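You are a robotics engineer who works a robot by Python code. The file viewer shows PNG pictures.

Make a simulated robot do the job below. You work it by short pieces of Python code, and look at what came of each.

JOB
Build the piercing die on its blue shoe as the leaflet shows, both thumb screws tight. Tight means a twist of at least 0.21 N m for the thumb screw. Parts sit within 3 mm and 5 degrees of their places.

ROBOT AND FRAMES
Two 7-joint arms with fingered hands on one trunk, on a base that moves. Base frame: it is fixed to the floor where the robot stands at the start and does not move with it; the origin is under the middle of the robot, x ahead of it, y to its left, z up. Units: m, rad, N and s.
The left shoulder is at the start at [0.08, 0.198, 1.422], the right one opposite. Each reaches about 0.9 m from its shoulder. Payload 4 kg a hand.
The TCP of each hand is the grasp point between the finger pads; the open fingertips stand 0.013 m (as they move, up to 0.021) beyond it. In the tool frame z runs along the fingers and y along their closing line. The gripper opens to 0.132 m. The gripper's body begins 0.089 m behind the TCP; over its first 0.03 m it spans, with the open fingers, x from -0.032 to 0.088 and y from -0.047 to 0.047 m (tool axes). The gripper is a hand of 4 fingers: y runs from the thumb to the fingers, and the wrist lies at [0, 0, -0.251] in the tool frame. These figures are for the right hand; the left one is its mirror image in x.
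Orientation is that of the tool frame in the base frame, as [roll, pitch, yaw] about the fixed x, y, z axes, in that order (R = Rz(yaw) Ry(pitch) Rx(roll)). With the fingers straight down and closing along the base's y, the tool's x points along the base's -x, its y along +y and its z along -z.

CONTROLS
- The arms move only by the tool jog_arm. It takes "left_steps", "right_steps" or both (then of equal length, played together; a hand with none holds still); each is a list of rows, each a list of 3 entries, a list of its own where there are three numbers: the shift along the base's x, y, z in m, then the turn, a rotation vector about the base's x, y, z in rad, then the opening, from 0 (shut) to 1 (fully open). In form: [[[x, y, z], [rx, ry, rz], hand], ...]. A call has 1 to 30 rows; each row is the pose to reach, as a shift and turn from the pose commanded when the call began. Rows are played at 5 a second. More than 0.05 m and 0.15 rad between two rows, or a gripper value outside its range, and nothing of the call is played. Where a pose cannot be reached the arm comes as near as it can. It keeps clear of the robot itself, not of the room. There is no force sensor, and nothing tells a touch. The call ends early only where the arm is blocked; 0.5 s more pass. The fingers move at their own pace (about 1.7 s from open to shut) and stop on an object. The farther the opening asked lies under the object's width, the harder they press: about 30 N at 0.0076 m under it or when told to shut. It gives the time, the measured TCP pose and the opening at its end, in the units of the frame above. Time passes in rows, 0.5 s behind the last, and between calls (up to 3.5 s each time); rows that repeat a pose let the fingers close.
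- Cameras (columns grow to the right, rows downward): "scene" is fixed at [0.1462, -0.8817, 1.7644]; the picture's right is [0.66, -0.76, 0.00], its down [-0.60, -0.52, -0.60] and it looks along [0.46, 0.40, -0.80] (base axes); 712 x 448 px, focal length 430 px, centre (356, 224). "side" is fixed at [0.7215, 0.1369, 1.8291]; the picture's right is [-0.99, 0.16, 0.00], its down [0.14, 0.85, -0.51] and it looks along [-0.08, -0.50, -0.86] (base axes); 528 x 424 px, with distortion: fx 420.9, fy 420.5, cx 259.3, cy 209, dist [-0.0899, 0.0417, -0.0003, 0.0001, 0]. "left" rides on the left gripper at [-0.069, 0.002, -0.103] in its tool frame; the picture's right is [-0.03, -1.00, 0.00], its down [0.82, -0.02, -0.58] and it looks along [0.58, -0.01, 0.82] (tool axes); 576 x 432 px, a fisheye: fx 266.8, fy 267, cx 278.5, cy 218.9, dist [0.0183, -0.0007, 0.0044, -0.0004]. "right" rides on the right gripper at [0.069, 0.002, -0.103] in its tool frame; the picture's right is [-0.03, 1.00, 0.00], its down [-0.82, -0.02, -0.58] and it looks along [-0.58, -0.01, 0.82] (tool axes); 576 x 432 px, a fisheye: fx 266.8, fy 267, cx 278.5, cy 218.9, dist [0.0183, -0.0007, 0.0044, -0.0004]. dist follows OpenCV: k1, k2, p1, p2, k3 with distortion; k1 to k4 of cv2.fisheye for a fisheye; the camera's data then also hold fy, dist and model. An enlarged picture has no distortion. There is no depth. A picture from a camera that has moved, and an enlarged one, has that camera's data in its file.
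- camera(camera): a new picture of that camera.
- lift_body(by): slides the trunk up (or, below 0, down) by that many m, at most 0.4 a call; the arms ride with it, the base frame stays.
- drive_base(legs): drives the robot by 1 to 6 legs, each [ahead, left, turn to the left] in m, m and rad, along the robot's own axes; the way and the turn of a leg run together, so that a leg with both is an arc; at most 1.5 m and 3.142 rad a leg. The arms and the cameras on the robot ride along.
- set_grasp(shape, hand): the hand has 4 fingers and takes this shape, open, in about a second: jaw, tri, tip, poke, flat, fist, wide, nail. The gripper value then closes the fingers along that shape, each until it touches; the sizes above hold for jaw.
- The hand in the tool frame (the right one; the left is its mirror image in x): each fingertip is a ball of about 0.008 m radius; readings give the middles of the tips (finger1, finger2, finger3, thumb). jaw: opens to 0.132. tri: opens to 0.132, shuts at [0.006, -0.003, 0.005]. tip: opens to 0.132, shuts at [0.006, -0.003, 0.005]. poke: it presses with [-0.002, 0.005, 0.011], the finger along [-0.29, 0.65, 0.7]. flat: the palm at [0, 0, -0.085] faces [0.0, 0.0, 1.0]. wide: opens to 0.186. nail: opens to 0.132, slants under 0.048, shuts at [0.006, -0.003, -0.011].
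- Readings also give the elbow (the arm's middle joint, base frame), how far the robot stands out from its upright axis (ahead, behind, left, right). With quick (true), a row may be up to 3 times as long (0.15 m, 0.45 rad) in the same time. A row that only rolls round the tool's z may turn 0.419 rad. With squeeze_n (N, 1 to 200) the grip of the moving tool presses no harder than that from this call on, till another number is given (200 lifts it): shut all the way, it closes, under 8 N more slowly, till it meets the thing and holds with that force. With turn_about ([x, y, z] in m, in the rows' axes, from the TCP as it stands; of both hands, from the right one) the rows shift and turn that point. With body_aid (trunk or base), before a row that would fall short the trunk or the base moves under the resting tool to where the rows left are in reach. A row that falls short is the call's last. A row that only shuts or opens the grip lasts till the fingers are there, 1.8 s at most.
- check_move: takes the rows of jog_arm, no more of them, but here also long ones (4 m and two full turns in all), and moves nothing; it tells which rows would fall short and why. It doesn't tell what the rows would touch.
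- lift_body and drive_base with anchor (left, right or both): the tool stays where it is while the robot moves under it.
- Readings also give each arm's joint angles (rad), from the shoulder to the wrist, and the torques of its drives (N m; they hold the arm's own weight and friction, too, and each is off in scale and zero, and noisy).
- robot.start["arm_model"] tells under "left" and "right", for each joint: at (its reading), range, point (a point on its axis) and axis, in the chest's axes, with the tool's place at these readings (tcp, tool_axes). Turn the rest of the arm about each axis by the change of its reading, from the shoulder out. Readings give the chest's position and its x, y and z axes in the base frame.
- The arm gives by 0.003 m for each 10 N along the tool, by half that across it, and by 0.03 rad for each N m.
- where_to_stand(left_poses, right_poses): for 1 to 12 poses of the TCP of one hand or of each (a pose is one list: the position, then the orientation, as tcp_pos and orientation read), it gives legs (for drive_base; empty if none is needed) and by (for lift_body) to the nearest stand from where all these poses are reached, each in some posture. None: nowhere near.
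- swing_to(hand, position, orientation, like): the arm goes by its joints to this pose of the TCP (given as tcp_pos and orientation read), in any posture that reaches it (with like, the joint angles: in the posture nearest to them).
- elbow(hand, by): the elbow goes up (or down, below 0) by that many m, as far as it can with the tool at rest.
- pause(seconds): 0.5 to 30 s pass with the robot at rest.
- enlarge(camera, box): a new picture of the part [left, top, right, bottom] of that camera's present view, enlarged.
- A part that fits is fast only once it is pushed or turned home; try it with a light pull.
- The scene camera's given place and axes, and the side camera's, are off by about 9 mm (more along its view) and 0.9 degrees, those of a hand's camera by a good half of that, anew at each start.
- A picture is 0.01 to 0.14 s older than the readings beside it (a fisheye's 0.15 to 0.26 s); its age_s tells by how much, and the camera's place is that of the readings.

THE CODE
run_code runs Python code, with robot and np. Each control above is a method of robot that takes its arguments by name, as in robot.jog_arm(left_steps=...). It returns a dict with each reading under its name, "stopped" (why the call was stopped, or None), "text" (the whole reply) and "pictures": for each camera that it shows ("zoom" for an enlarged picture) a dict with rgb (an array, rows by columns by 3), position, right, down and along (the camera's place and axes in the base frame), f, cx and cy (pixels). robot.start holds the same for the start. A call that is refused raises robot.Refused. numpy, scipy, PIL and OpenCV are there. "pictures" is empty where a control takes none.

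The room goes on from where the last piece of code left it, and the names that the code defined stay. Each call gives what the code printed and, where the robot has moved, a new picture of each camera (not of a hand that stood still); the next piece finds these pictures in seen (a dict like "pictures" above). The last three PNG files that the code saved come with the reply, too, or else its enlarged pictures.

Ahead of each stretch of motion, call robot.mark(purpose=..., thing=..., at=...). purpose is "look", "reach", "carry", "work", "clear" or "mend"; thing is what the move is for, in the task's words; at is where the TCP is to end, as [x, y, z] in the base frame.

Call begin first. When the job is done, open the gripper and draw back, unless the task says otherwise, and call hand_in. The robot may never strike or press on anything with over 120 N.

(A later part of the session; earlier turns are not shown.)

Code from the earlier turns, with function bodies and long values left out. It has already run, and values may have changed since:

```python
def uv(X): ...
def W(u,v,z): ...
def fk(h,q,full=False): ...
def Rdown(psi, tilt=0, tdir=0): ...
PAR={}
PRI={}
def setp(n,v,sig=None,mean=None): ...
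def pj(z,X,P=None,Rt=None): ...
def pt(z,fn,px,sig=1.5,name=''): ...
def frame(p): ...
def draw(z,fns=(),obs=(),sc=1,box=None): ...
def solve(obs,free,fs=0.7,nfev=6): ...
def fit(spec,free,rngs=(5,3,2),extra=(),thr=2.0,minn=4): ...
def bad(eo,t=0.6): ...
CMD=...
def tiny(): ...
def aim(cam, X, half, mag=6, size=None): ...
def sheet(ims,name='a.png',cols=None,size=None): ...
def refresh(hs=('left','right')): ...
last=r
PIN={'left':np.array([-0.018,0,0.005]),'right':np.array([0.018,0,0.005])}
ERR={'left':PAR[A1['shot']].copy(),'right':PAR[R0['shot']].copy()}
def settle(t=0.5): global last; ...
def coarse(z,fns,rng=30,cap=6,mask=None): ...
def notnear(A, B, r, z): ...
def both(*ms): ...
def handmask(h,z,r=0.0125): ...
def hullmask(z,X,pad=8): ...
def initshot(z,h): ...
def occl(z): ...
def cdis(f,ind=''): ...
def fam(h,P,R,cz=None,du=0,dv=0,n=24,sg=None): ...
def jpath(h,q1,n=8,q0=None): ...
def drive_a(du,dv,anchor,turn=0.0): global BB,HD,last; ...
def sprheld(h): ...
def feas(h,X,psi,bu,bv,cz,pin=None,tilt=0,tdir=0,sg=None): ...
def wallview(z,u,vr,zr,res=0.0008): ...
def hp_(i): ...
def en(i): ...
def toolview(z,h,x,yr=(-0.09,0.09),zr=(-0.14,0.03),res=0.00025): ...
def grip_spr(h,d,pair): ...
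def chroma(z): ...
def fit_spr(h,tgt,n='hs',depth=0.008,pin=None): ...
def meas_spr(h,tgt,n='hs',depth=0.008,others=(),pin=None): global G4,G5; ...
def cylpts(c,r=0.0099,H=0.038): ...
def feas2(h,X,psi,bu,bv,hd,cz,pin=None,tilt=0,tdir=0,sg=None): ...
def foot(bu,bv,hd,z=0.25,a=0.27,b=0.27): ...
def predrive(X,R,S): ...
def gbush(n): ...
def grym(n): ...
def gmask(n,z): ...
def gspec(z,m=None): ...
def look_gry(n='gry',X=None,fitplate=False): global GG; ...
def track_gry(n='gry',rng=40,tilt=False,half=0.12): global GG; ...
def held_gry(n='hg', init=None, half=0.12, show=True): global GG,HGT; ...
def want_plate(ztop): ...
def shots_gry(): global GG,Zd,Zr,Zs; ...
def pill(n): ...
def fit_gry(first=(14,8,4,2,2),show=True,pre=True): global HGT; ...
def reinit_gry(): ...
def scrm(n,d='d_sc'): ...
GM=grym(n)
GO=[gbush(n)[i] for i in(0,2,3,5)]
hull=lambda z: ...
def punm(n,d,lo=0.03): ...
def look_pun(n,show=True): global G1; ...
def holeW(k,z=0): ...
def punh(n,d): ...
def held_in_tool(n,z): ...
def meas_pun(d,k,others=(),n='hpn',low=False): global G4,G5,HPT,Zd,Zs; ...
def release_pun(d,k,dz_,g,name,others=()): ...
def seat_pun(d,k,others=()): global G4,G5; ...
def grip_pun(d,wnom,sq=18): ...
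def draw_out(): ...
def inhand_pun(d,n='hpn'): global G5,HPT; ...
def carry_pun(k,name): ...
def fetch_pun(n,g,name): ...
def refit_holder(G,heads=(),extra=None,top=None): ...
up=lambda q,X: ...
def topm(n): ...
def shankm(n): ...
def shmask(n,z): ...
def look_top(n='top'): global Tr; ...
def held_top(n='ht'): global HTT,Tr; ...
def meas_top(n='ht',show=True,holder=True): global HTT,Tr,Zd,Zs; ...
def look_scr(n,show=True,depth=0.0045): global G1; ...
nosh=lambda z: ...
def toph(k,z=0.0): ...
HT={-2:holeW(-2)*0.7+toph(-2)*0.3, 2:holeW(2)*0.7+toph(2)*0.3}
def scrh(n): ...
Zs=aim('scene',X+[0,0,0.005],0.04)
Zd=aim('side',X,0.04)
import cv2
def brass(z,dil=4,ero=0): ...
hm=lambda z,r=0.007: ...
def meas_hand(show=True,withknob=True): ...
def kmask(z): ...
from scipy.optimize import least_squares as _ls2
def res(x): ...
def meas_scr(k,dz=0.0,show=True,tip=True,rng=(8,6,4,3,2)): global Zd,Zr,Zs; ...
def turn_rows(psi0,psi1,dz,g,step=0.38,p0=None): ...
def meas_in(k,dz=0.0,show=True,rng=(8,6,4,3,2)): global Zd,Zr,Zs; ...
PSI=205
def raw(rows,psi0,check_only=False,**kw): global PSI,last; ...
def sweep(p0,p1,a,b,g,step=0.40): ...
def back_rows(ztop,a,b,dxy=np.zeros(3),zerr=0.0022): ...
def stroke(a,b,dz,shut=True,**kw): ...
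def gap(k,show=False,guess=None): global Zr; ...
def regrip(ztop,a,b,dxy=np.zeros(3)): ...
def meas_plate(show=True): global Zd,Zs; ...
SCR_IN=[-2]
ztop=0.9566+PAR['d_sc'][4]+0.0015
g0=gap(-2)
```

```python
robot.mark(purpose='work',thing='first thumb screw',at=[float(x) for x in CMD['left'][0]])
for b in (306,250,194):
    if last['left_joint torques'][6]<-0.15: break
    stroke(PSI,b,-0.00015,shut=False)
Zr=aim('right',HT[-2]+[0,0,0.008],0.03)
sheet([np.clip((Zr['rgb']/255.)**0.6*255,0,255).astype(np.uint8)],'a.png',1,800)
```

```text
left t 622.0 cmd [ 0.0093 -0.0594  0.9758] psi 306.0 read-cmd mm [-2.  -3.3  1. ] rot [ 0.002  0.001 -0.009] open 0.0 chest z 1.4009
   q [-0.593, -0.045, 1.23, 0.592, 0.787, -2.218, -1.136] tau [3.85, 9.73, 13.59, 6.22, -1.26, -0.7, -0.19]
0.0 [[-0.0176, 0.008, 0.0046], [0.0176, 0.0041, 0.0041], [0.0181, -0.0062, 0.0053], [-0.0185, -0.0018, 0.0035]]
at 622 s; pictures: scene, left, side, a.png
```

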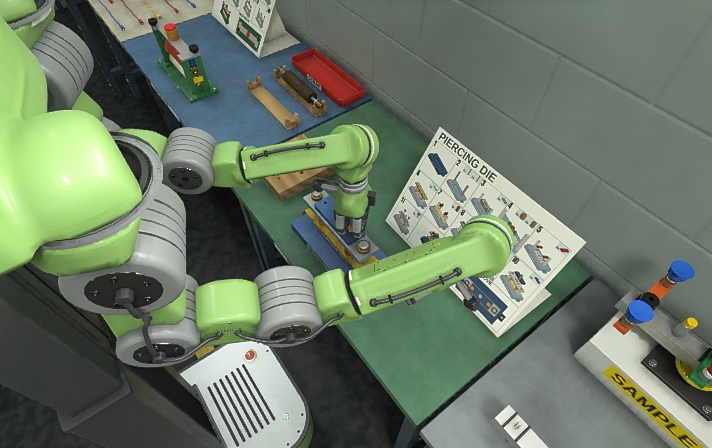

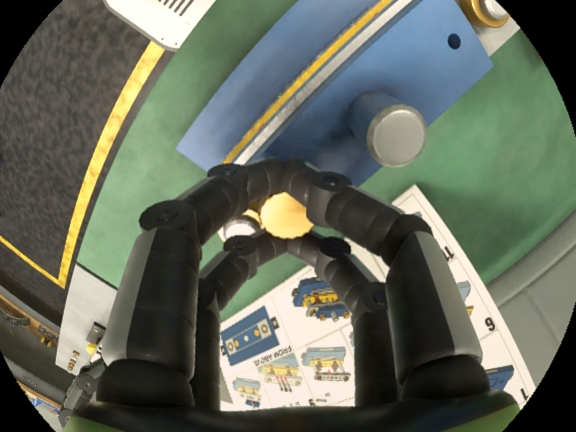

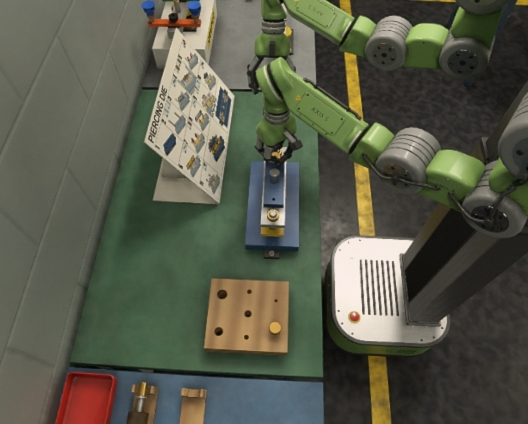

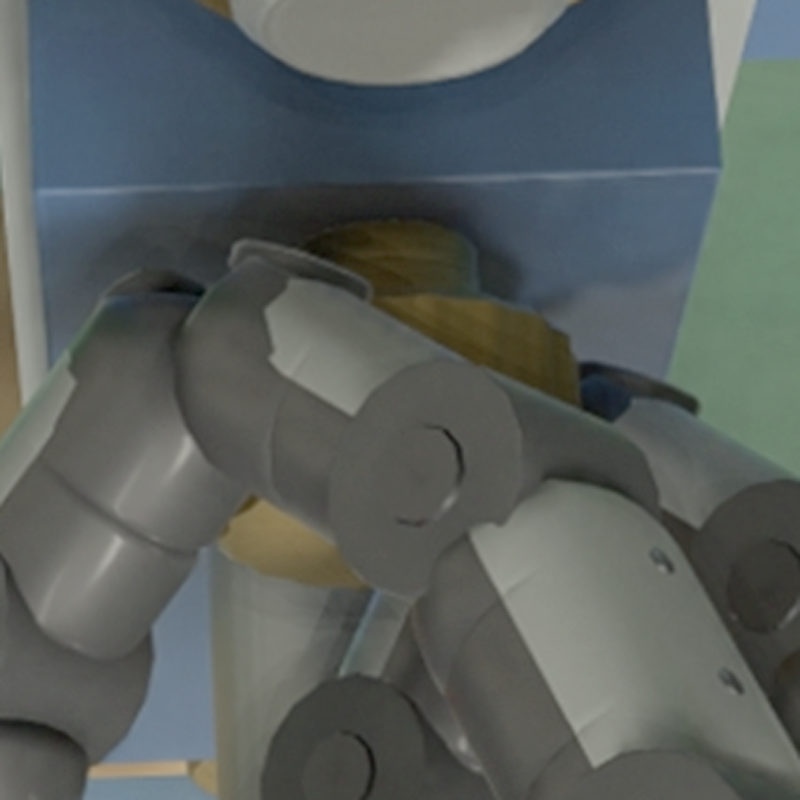

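```python
def knobpic():
    refresh(('left',)); p,R,_=CMD['left']
    G=aim('left',p+ERR['left'][3:]+[0,0,0.001],0.022); return G
KP=[knobpic()]
robot.mark(purpose='work',thing='first thumb screw',at=[float(x) for x in CMD['left'][0]])
p=CMD['left'][0]
r=raw([(p,301,0.0),(p,296,0.0),(p,291,0.0)],306); print(r['left_fingertips'])
KP.append(knobpic())
sheet([z['rgb'] for z in KP],'a.png',2,800)
```

```text
left t 622.9 cmd [ 0.0093 -0.0594  0.9758] psi 291.0 read-cmd mm [-2.  -3.4 -0. ] rot [ 0.005  0.003 -0.009] open 0.0 chest z 1.4009
   q [-0.593, -0.033, 1.197, 0.623, 0.805, -2.244, -1.381] tau [3.16, 9.95, 13.34, 6.33, -0.79, -0.64, -0.23]
[[-0.0176, 0.008, 0.0046], [0.0179, 0.0035, 0.0038], [0.0181, -0.0062, 0.0053], [-0.0185, -0.0018, 0.0035]]
at 623 s; pictures: scene, left, side, a.png
```

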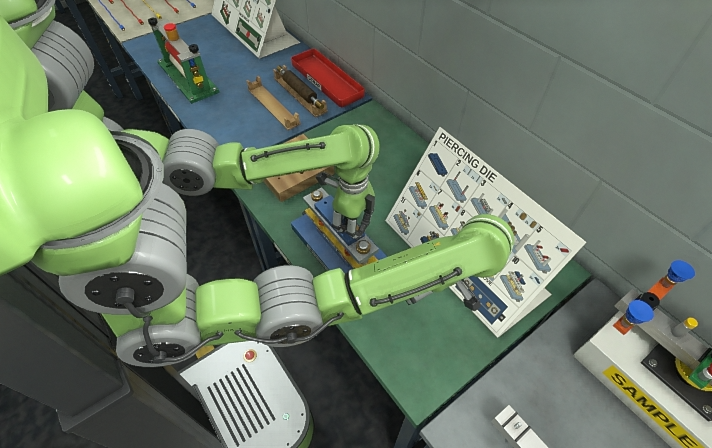

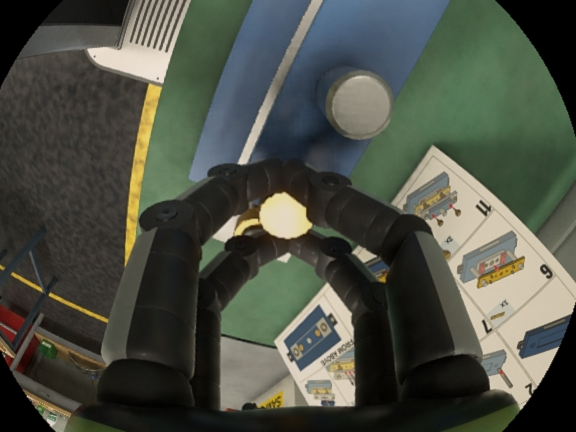

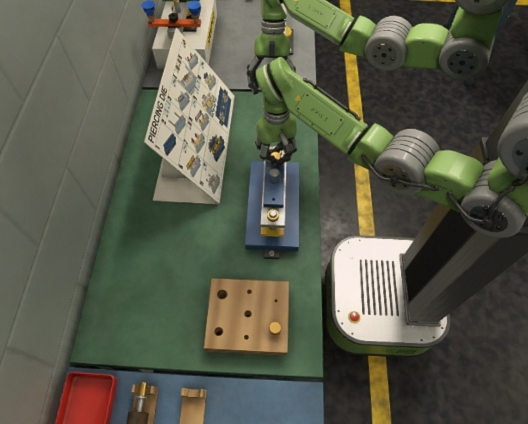

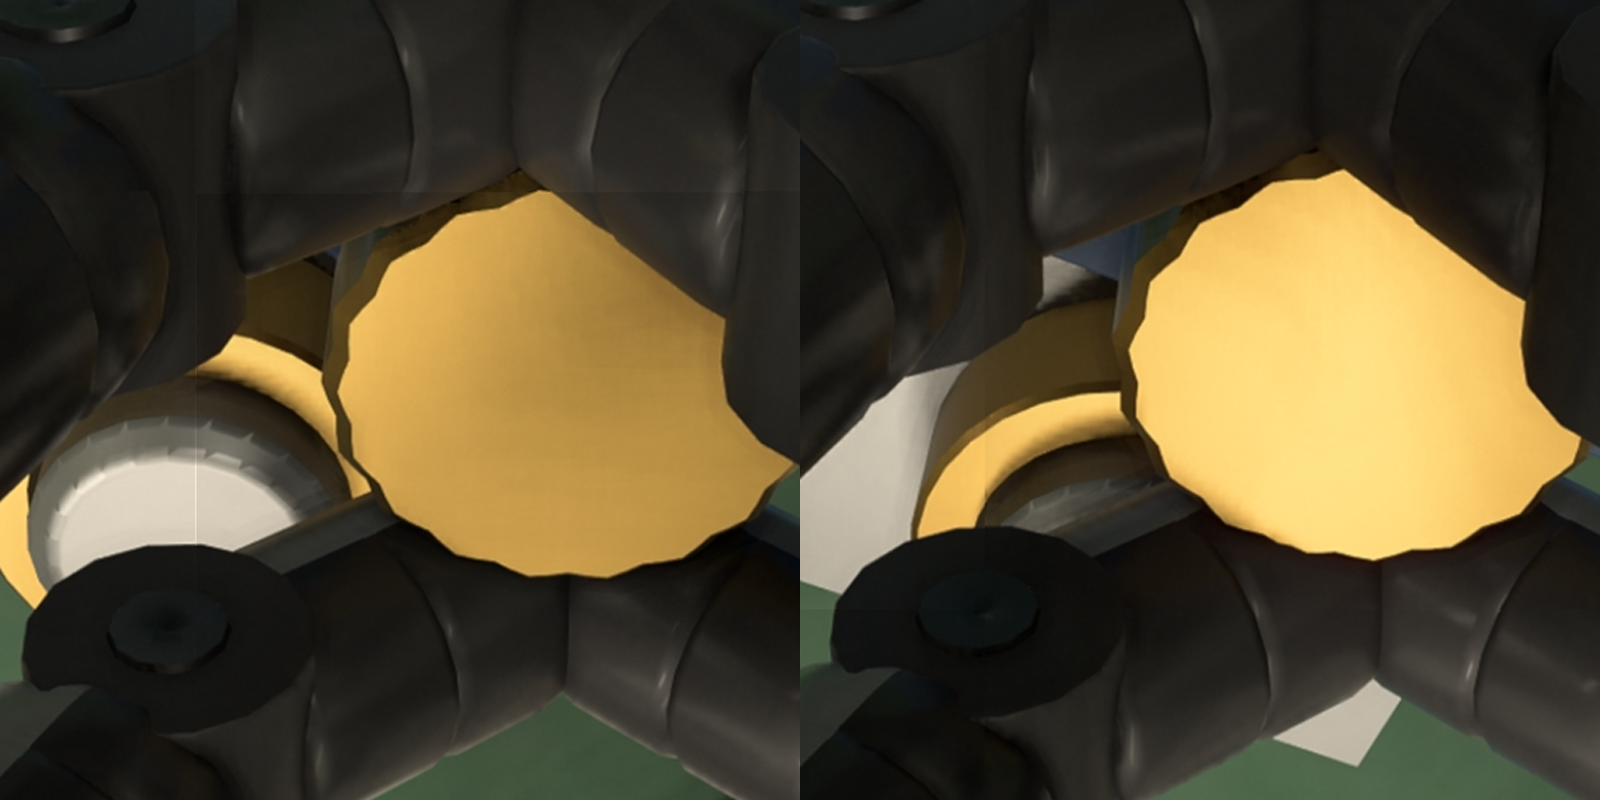

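```python
p,R,_=CMD['left']
ztop=0.9566+PAR['d_sc'][4]
q=p+R@np.array([0.018,0,0]); q[2]=ztop-0.0008-0.0018
robot.mark(purpose='reach',thing='first thumb screw',at=[float(x) for x in q])
r=raw([(p,291,0.040),(p+(q-p)*0.3,291,0.040),(p+(q-p)*0.75,291,0.040),(q,291,0.040)],291); print(r['left_fingertips'])
def knob_in_hand(k,show=True):
    settle(); refresh(('left',))
    h=uv(HT[k]); setp('hs',[h[0],h[1],0.9566+PAR['d_sc'][4],0.2147,0,0],[0.0005,0.0005,0.0003,0.0001,0.001,0.001])
    G=aim('left',frame(PAR['hs'])[0]-[0,0,0.005],0.035); initshot(G,'left'); s=G['shot']
    M=scrm('hs')[:2]; m=handmask('left',G,0.009)
    PAR[s]=ERR['left'].copy(); PRI[s]=(PAR[s].copy(),np.array([0.002]*3+[0.003,0.003,0.0007]))
    d_,X=coarse(G,M,60,mask=m); Xm=X.mean(0)
    solve([pt(G,lambda P,c:Xm,pj(G,Xm)+d_,0.5)],[s])
    e,sd=fit([(G,M,m)],[s],(10,6,4))
    ERR['left']=PAR[s].copy(); ht_=held_in_tool('hs',G)
    print('ERR',np.round(ERR['left']*1000,1),'knob top in tool',np.round(ht_[0]*1000,2))
    if show: sheet([draw(G,M,e)],'a.png',1,800)
    return ht_[0]
ERR['left']=np.array([0.003,0.0,-0.008,-0.0042,-0.0015,0.0015])
kt=knob_in_hand(-2)
```

```text
left t 624.9 cmd [ 0.0158 -0.0762  0.9758] psi 291.0 read-cmd mm [-2.2 -2.   1.7] rot [ 0.007  0.006 -0.008] open 0.0401 chest z 1.4002
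   q [-0.614, 0.049, 1.143, 0.578, 0.787, -2.22, -1.375] tau [2.36, 10.36, 13.2, 6.22, -0.25, 0.12, -0.03]
[[-0.018, 0.0278, 0.0048], [0.0179, 0.0281, 0.0048], [0.0171, -0.0283, 0.0046], [-0.018, -0.0275, 0.0048]]
ERR [ 2.7  0.3 -8.  -3.7 -2.3  0.5] knob top in tool [-18.32   0.76  -2.01]
at 625 s; pictures: scene, left, side, a.png
```

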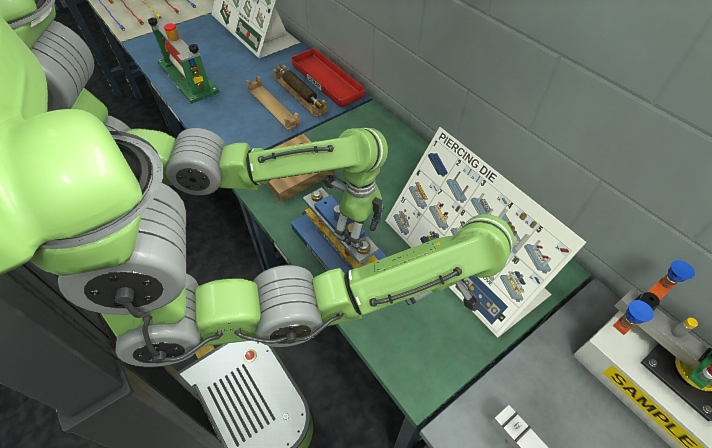

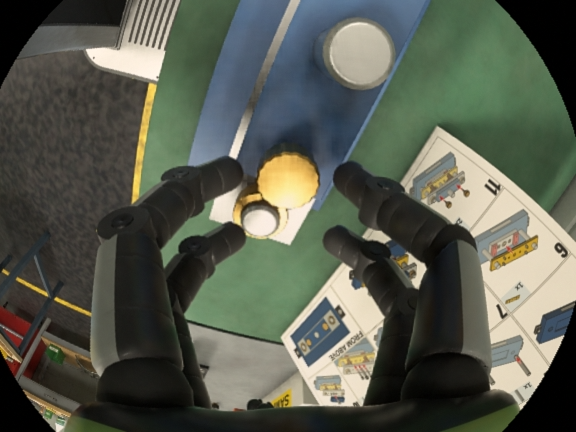

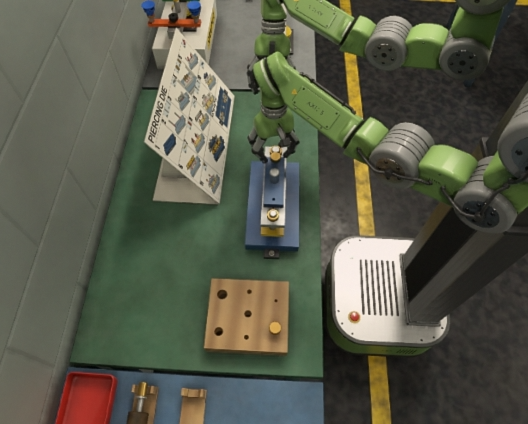

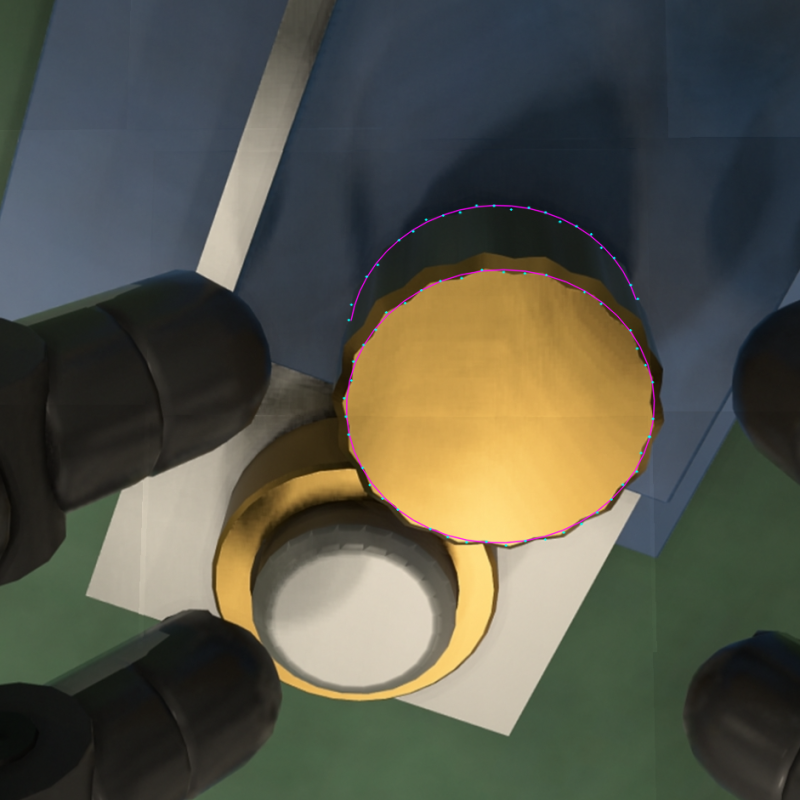

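```python
def twist(ref,r=None):
    """torque about the screw's axis and side force, from the wrist drives (arm -> screw)"""
    r=r or last
    P,R,pts,axs=fk('left',r['left_joint angles'],True)
    X=P+R@PIN['left']; d=np.array(r['left_joint torques'])-np.array(ref['left_joint torques'])
    zt=R[:,2]
    A=np.array([[np.cross(axs[i],X-pts[i])@R[:,0],np.cross(axs[i],X-pts[i])@R[:,1],np.cross(axs[i],X-pts[i])@R[:,2],axs[i]@zt] for i in range(7)])
    w=np.array([1/0.4,1/0.8,1/0.8,1/0.4,1/0.06,1/0.06,1/0.01])
    x=np.linalg.lstsq(A*w[:,None],d*w,rcond=None)[0]
    print('   F tool',np.round(x[:3],1),'twist (clockwise +) %.3f'%x[3],'dtau7 %.2f'%d[6]); return x[3]
def knobphase(k,G=None):
    """flute phase of the knob's top edge in the world (deg, mod 20), by the left hand camera"""
    refresh(('left',)); o=frame(PAR['hs'])[0]
    G=aim('left',o,0.022); initshot(G,'left'); return G
def pinturn(b,step=4.0,g=0.0):
    p,R,_=CMD['left']; a=PSI; c=p+R@PIN['left']*[1,1,1]
    n=int(np.ceil(abs(b-a)/step)); rows=[]
    for i in range(1,n+1):
        ps=a+(b-a)*i/n; rows.append((c-Rdown(ps)@PIN['left'],ps,g))
    r=raw(rows,a); print('  ',r['left_fingertips']); return r
ref1=last
p=CMD['left'][0]
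robot.mark(purpose='work',thing='first thumb screw',at=[float(x) for x in p])
r=raw([(p,291,0.0),(p,291,0.0),(p,291,0.0)],291,squeeze_n=25); print(r['left_opening'],r['left_fingertips']); twist(ref1)
KP=[knobphase(-2)]
f=np.array(r['left_fingertips'])
if f[0,1]-f[3,1]<0.0425:
    pinturn(279); twist(ref1); KP.append(knobphase(-2))
sheet([z['rgb'] for z in KP],'a.png',2,800)
```

```text
left t 627.1 cmd [ 0.0158 -0.0762  0.9758] psi 291.0 read-cmd mm [-2.1 -1.9  2. ] rot [ 0.007  0.006 -0.008] open 0.0154 chest z 1.4002
   q [-0.614, 0.049, 1.143, 0.579, 0.787, -2.22, -1.375] tau [2.19, 10.72, 12.88, 5.73, -0.22, 0.07, -0.01]
0.0154 [[-0.0186, 0.0219, 0.0052], [0.0177, 0.0076, 0.0061], [0.0177, -0.0079, 0.0067], [-0.0178, -0.021, 0.0063]]
   F tool [ 0.1 -0.   0.4] twist (clockwise +) -0.001 dtau7 0.00
at 627 s; pictures: scene, left, side, a.png
```

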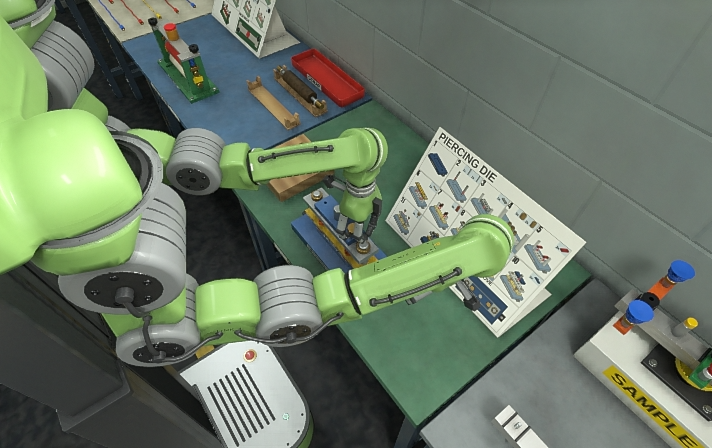

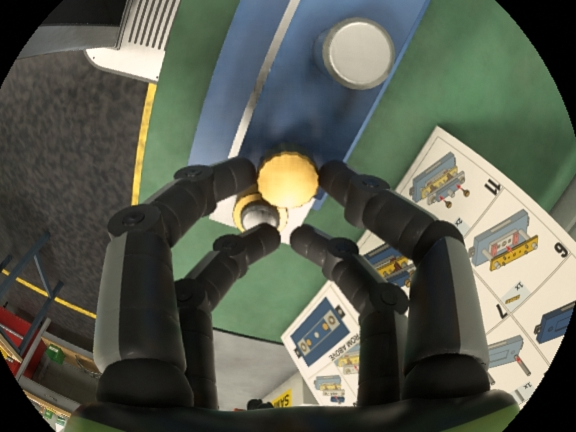

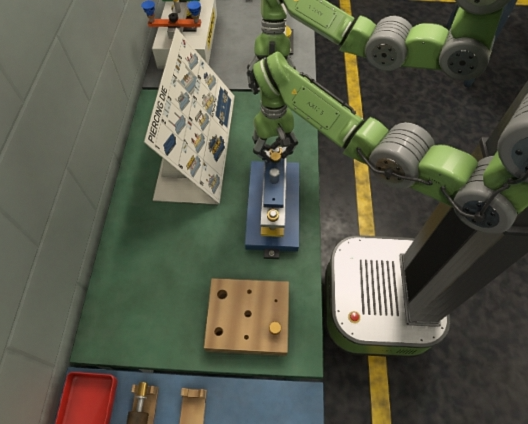

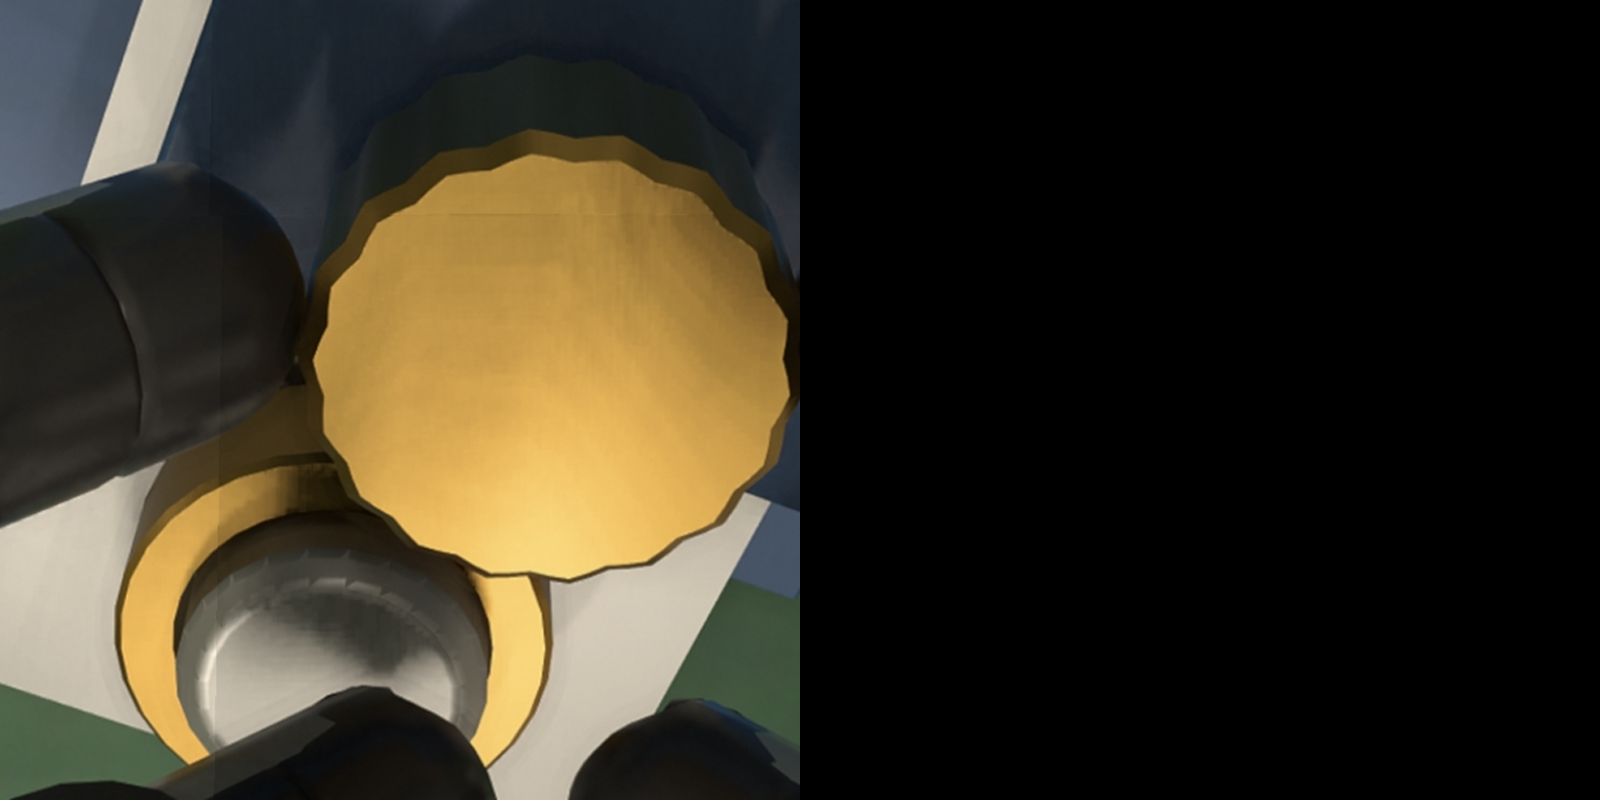

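```python
p=CMD['left'][0]
robot.mark(purpose='work',thing='first thumb screw',at=[float(x) for x in p])
r=raw([(p,291,0.0),(p,291,0.0)],291); print(r['left_opening'],r['left_fingertips']); twist(ref1)
KP=[knobphase(-2)]
f=np.array(r['left_fingertips'])
if f[0,1]-f[3,1]<0.0415:
    pinturn(279); twist(ref1); KP.append(knobphase(-2))
sheet([z['rgb'] for z in KP],'a.png',2,800)
```

```text
left t 627.6 cmd [ 0.0158 -0.0762  0.9758] psi 291.0 read-cmd mm [-1.7 -1.8  1.4] rot [ 0.005  0.002 -0.007] open 0.0138 chest z 1.4002
   q [-0.613, 0.047, 1.143, 0.581, 0.787, -2.218, -1.377] tau [1.98, 10.65, 13.84, 6.52, 0.01, 0.12, 0.0]
0.0138 [[-0.0175, 0.0186, 0.0052], [0.0176, 0.0046, 0.004], [0.0179, -0.0053, 0.0033], [-0.0184, -0.0166, 0.005]]
   F tool [ 0.3  1.  -1.7] twist (clockwise +) 0.009 dtau7 0.01
left t 628.6 cmd [ 0.0121 -0.0772  0.9758] psi 279.0 read-cmd mm [-1.9 -2.1  1.5] rot [-0.003  0.003 -0.002] open 0.0139 chest z 1.4002
   q [-0.618, 0.03, 1.133, 0.625, 0.799, -2.234, -1.566] tau [2.87, 10.0, 12.97, 5.85, -0.41, -0.67, -0.26]
   [[-0.0175, 0.0186, 0.0052], [0.0176, 0.0046, 0.004], [0.0179, -0.0053, 0.0033], [-0.0185, -0.0173, 0.0051]]
   F tool [-2.5  1.3 -1.5] twist (clockwise +) 0.273 dtau7 -0.25
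at 629 s; pictures: scene, left, side, a.png
```

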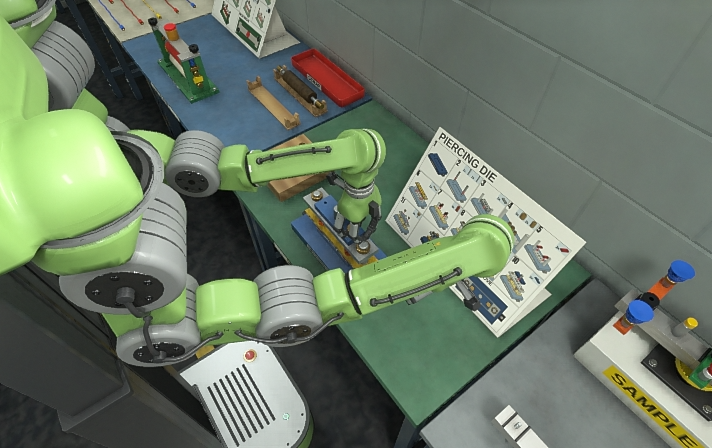

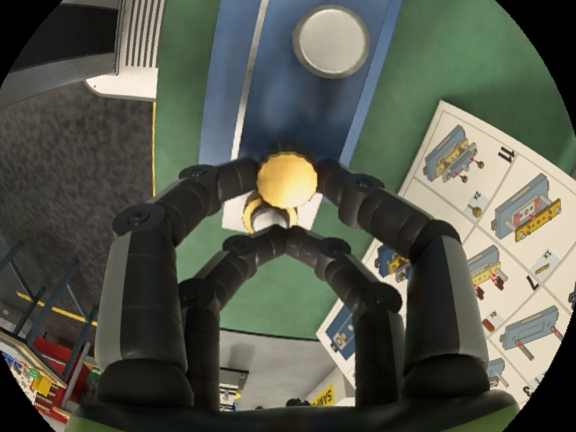

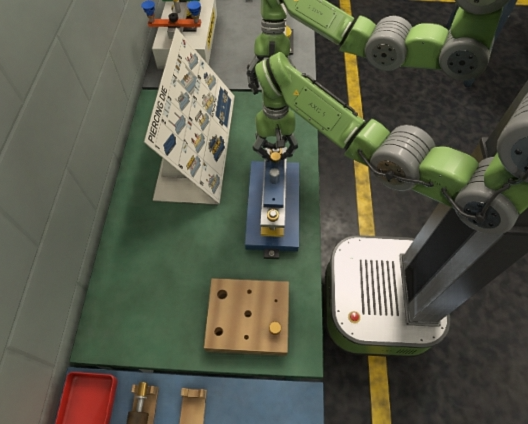

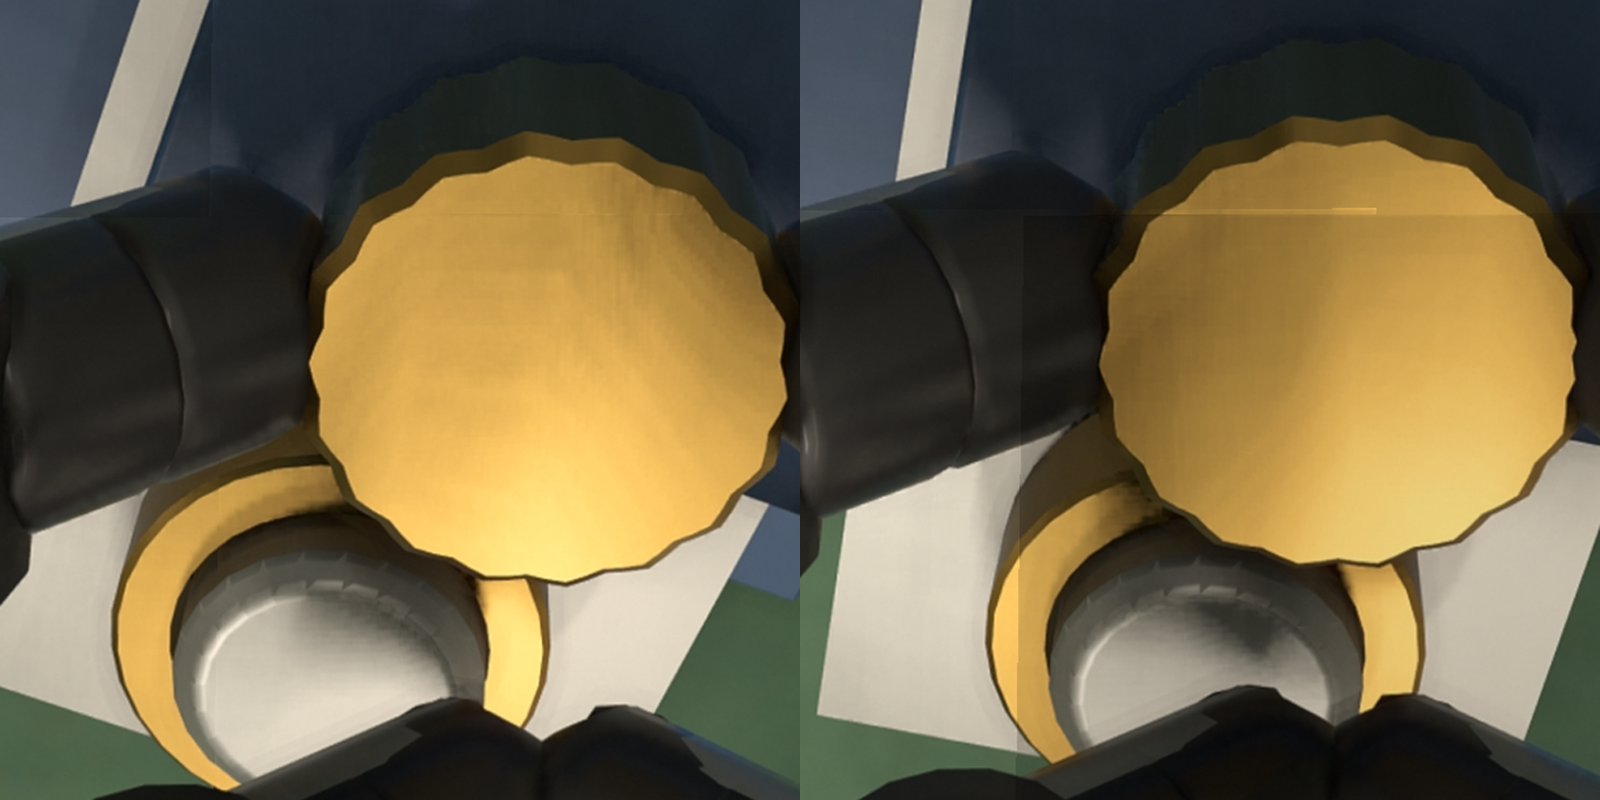

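```python
robot.mark(purpose='work',thing='first thumb screw',at=[float(x) for x in CMD['left'][0]])
pinturn(267); twist(ref1); KP.append(knobphase(-2))
sheet([z['rgb'] for z in KP[1:]],'a.png',2,800)
```

```text
left t 629.5 cmd [ 0.0084 -0.0774  0.9758] psi 267.0 read-cmd mm [-2.7 -2.4 -0.2] rot [ 0.005 -0.001 -0.003] open 0.0139 chest z 1.4003
   q [-0.627, 0.019, 1.119, 0.661, 0.81, -2.258, -1.752] tau [2.69, 9.62, 12.39, 5.56, -0.34, -0.78, -0.32]
   [[-0.0175, 0.0186, 0.0052], [0.0176, 0.0046, 0.004], [0.0179, -0.0053, 0.0033], [-0.0185, -0.0173, 0.0051]]
   F tool [-2.5  2.5 -1. ] twist (clockwise +) 0.355 dtau7 -0.31
at 629 s; pictures: scene, left, side, a.png
```

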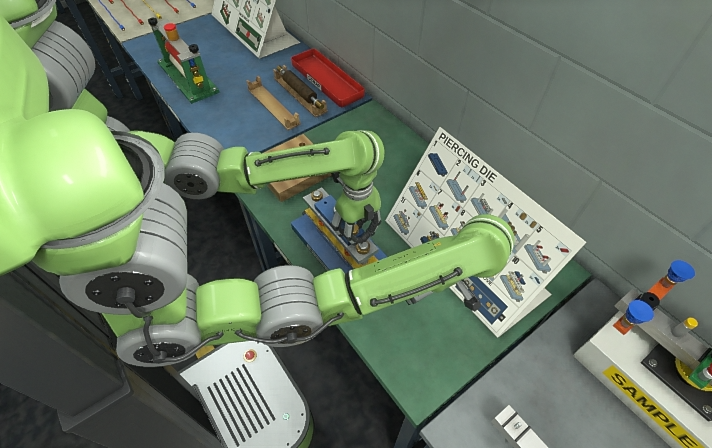

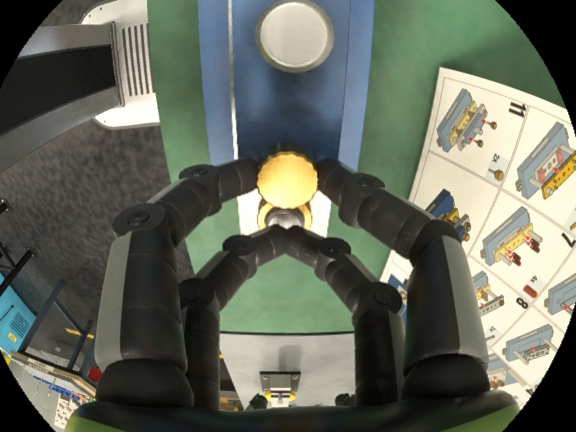

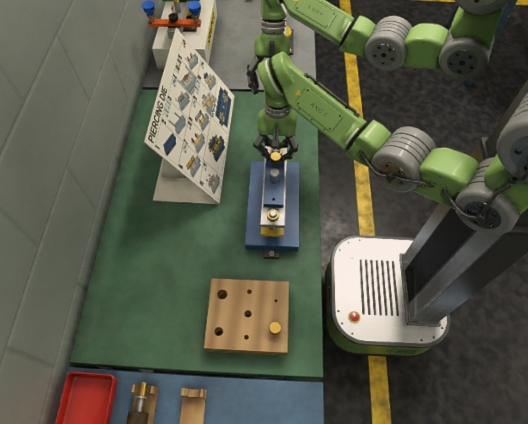

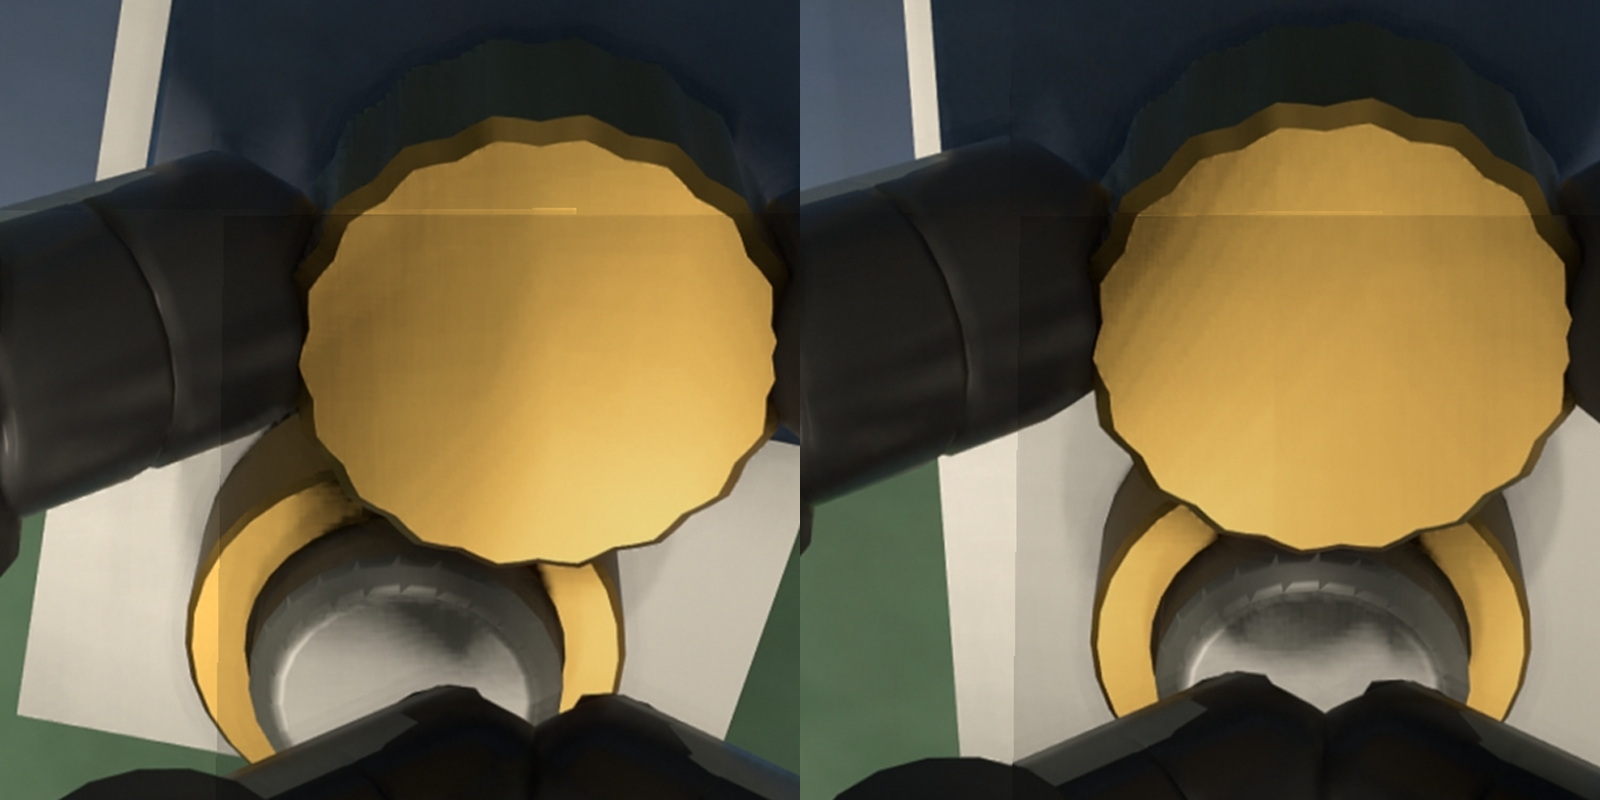

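```python
robot.mark(purpose='work',thing='first thumb screw',at=[float(x) for x in CMD['left'][0]])
pinturn(261,step=3); twist(ref1); KP.append(knobphase(-2))
sheet([z['rgb'] for z in KP[2:]],'b.png',2,700)
meas_plate()
```

```text
left t 630.3 cmd [ 0.0065 -0.0772  0.9758] psi 261.0 read-cmd mm [-2.9 -2.8  0.7] rot [0.004 0.    0.003] open 0.0139 chest z 1.4003
   q [-0.628, 0.017, 1.11, 0.677, 0.817, -2.271, -1.841] tau [2.18, 9.02, 12.58, 5.27, -0.32, -0.87, -0.28]
   [[-0.0175, 0.0186, 0.0052], [0.0176, 0.0046, 0.004], [0.0179, -0.0053, 0.0033], [-0.0199, -0.0174, 0.0045]]
   F tool [-2.5  3.7 -1.1] twist (clockwise +) 0.337 dtau7 -0.27
top [ 0.005  -0.0038  0.9566  1.571  -0.0027 -0.0002] holder [ 0.0045 -0.0044  0.939   1.5694 -0.0029  0.0006] []
-2 top hole [  4.99 -61.82 956.79] holder hole [  4.42 -62.59 939.16]
2 top hole [  4.97  54.17 956.47] holder hole [  4.59  53.81 938.83]
at 630 s; pictures: scene, left, side, b.png, a.png
```

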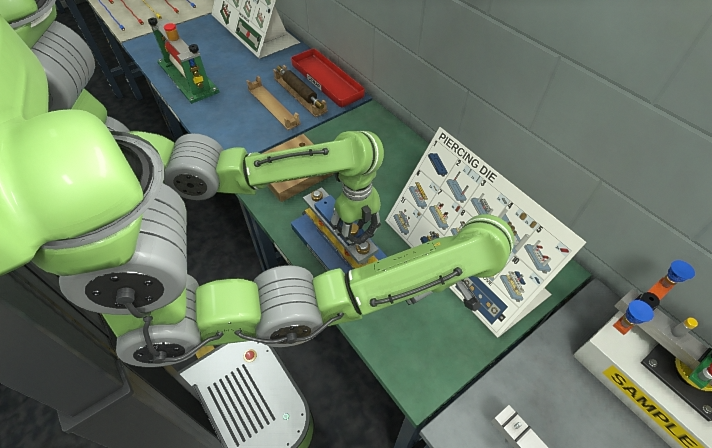

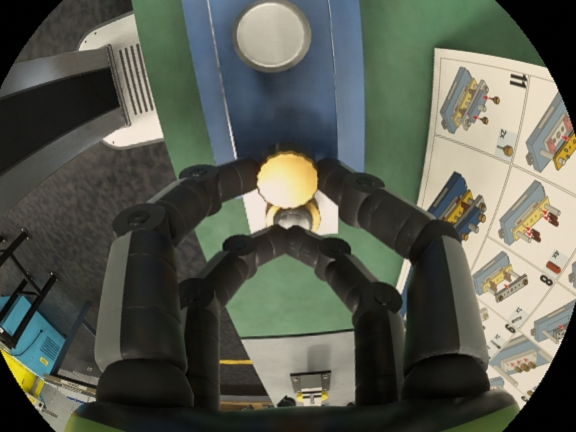

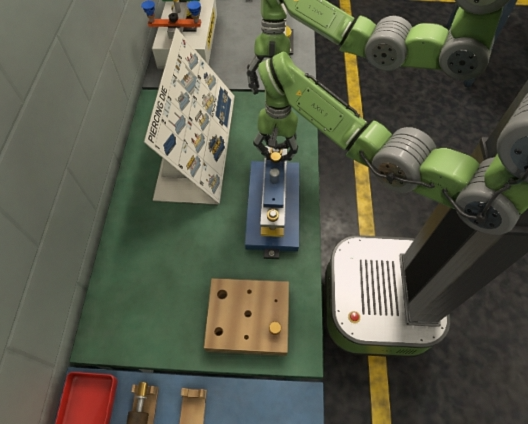

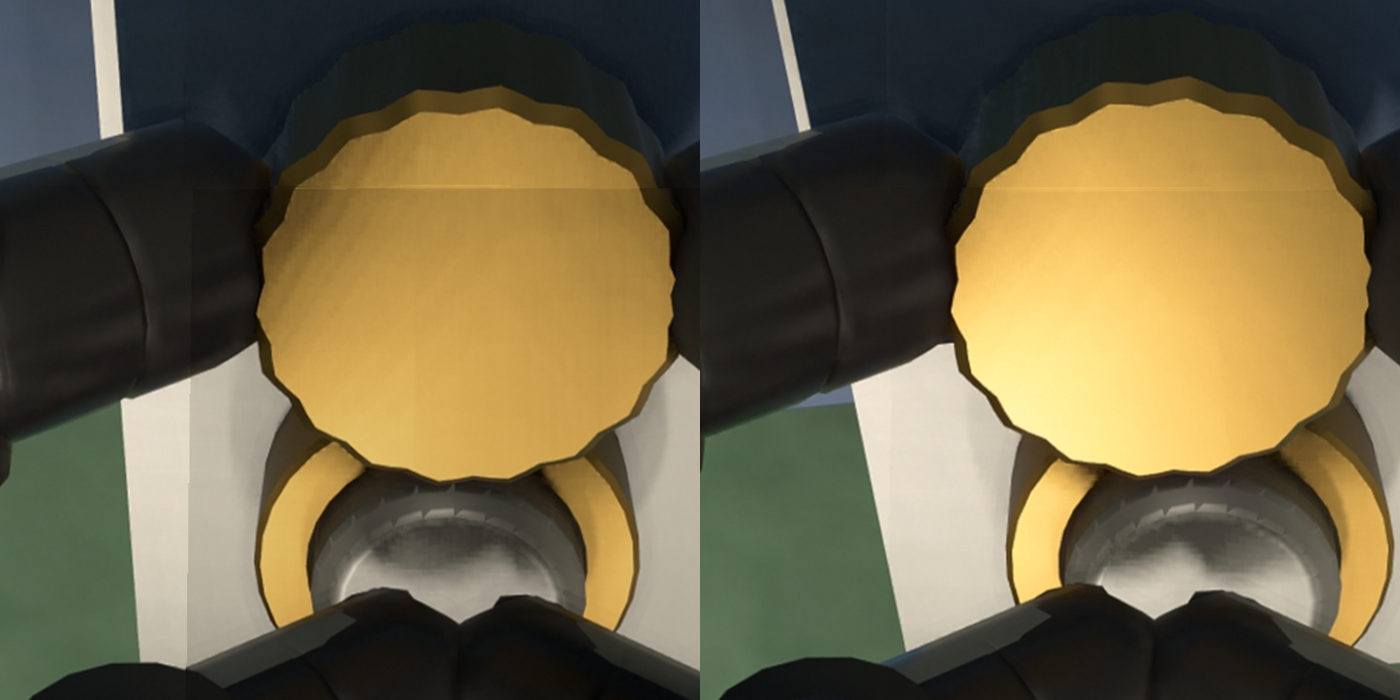

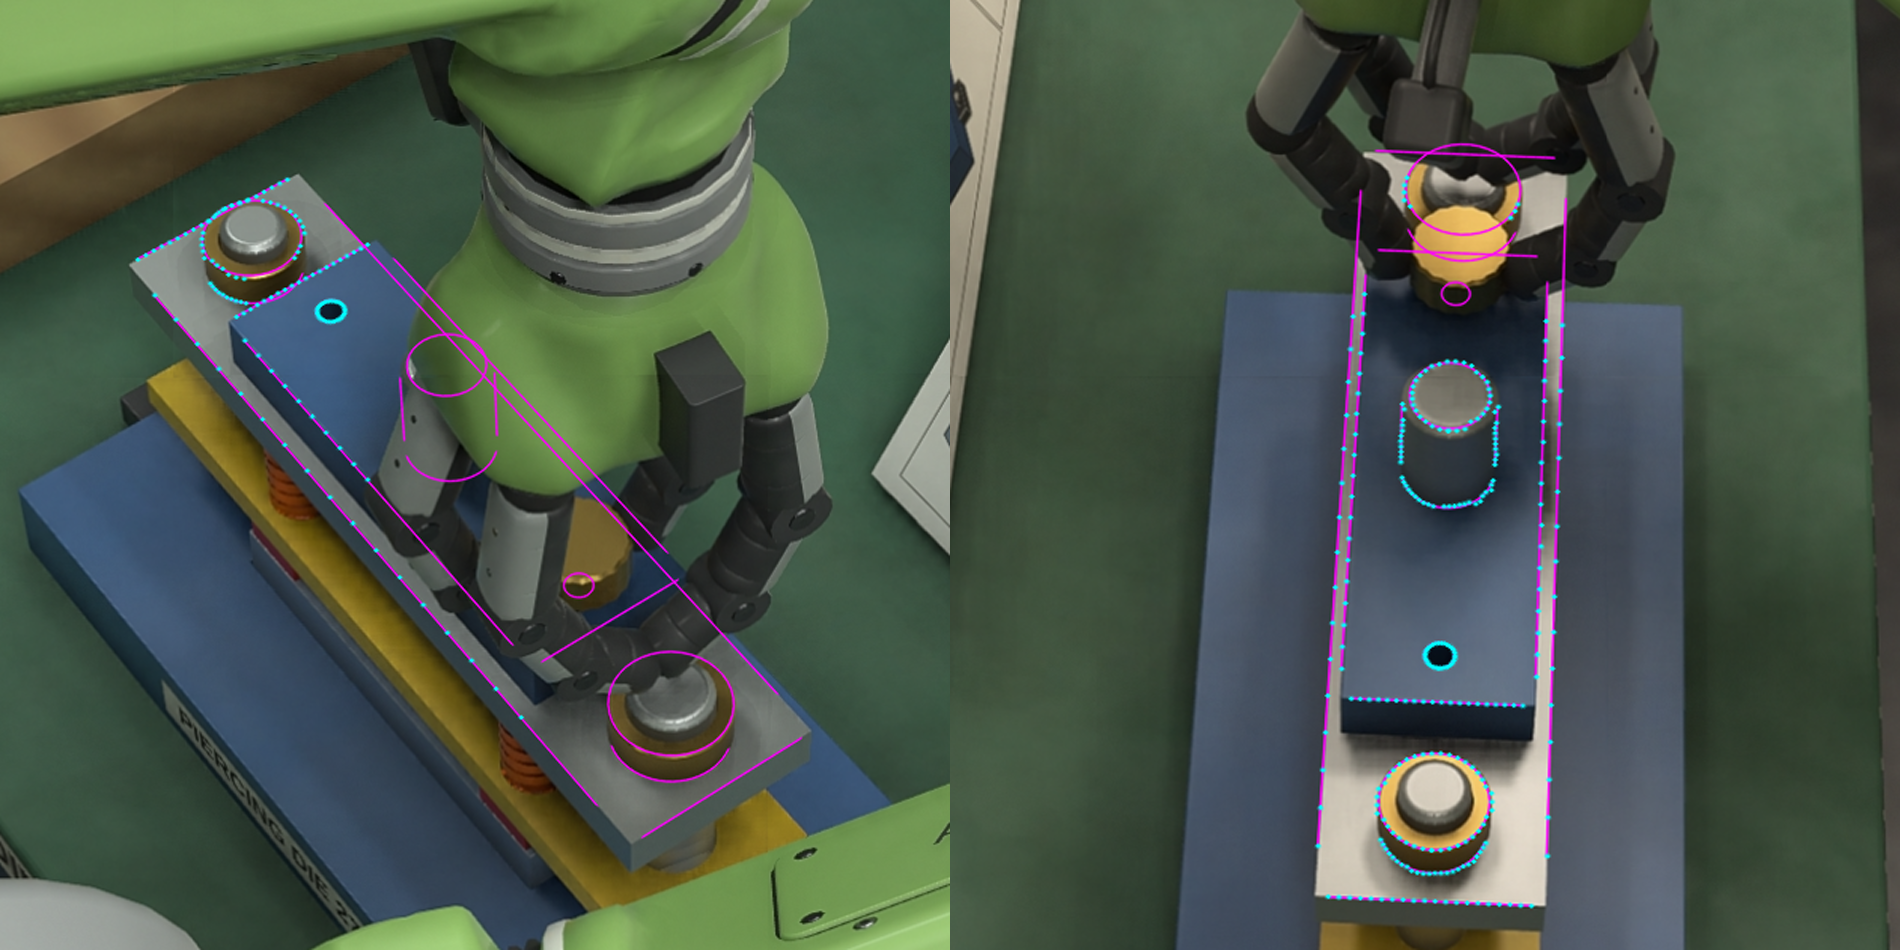

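```python
for i in range(3):
    r=robot.pause(seconds=0.5); last=r; print(r['time'],r['left_joint torques'],r['left_joint angles']); twist(ref1)
KP.append(knobphase(-2))
def phase(G):
    a=G['rgb'].astype(float); a=cv2.GaussianBlur(a,(0,0),1.0)
    m=(a[...,0]>150)&((a[...,0]-a[...,2])>70)
    n,lab=cv2.connectedComponents(cv2.erode(m.astype(np.uint8),np.ones((3,3),np.uint8)))
    c=np.round(pj(G,frame(PAR['hs'])[0])).astype(int); mk=lab==lab[c[1],c[0]]
    cs=max(cv2.findContours(mk.astype(np.uint8),cv2.RETR_EXTERNAL,cv2.CHAIN_APPROX_NONE)[0],key=len)[:,0,:].astype(float)
    # back-project on the knob's top plane
    g=np.array([[x,y] for x in np.linspace(-0.02,0.02,9) for y in np.linspace(-0.02,0.02,9)])
    o=frame(PAR['hs'])[0]; Hm,_=cv2.findHomography(pj(G,o+np.c_[g,np.zeros(len(g))]).astype(np.float32),g.astype(np.float32))
    w=cv2.perspectiveTransform(cs[None].astype(np.float32),Hm)[0].astype(float)
    f=lambda x: np.hypot(w[:,0]-x[0],w[:,1]-x[1])-x[2]
    x=_ls2(f,[0,0,0.0127],loss='cauchy',f_scale=0.0003,x_scale=0.001).x
    e=f(x); ok=np.abs(e)<0.0005; an=np.arctan2(w[:,1]-x[1],w[:,0]-x[0])
    z=(e[ok]*np.exp(1j*18*an[ok])).mean()
    return round(np.degrees(np.angle(z))/18%20,1), round(abs(z)*1e3,3), round(ok.mean(),2)
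print([phase(G) for G in KP])
tiny()
```

```text
630.8 [2.38, 9.22, 12.41, 5.23, -0.33, -0.76, -0.31] [-0.628, 0.017, 1.112, 0.677, 0.817, -2.271, -1.841]
   F tool [-2.2  2.8 -0.4] twist (clockwise +) 0.351 dtau7 -0.30
631.3 [2.25, 9.36, 12.23, 5.17, -0.34, -0.74, -0.3] [-0.628, 0.017, 1.112, 0.677, 0.817, -2.271, -1.841]
   F tool [-2.2  2.7 -0.2] twist (clockwise +) 0.339 dtau7 -0.29
631.8 [2.36, 8.98, 12.24, 5.46, -0.4, -0.69, -0.32] [-0.628, 0.017, 1.11, 0.677, 0.817, -2.271, -1.841]
   F tool [-2.1  2.   0. ] twist (clockwise +) 0.347 dtau7 -0.31
[(np.float64(5.4), np.float64(0.101), np.float64(0.86)), (np.float64(18.3), np.float64(0.083), np.float64(0.62)), (np.float64(9.0), np.float64(0.08), np.float64(0.75)), (np.float64(4.5), np.float64(0.096), np.float64(1.0)), (np.float64(4.3), np.float64(0.095), np.float64(1.0))]
at 632 s; pictures: scene, side, t.png
```

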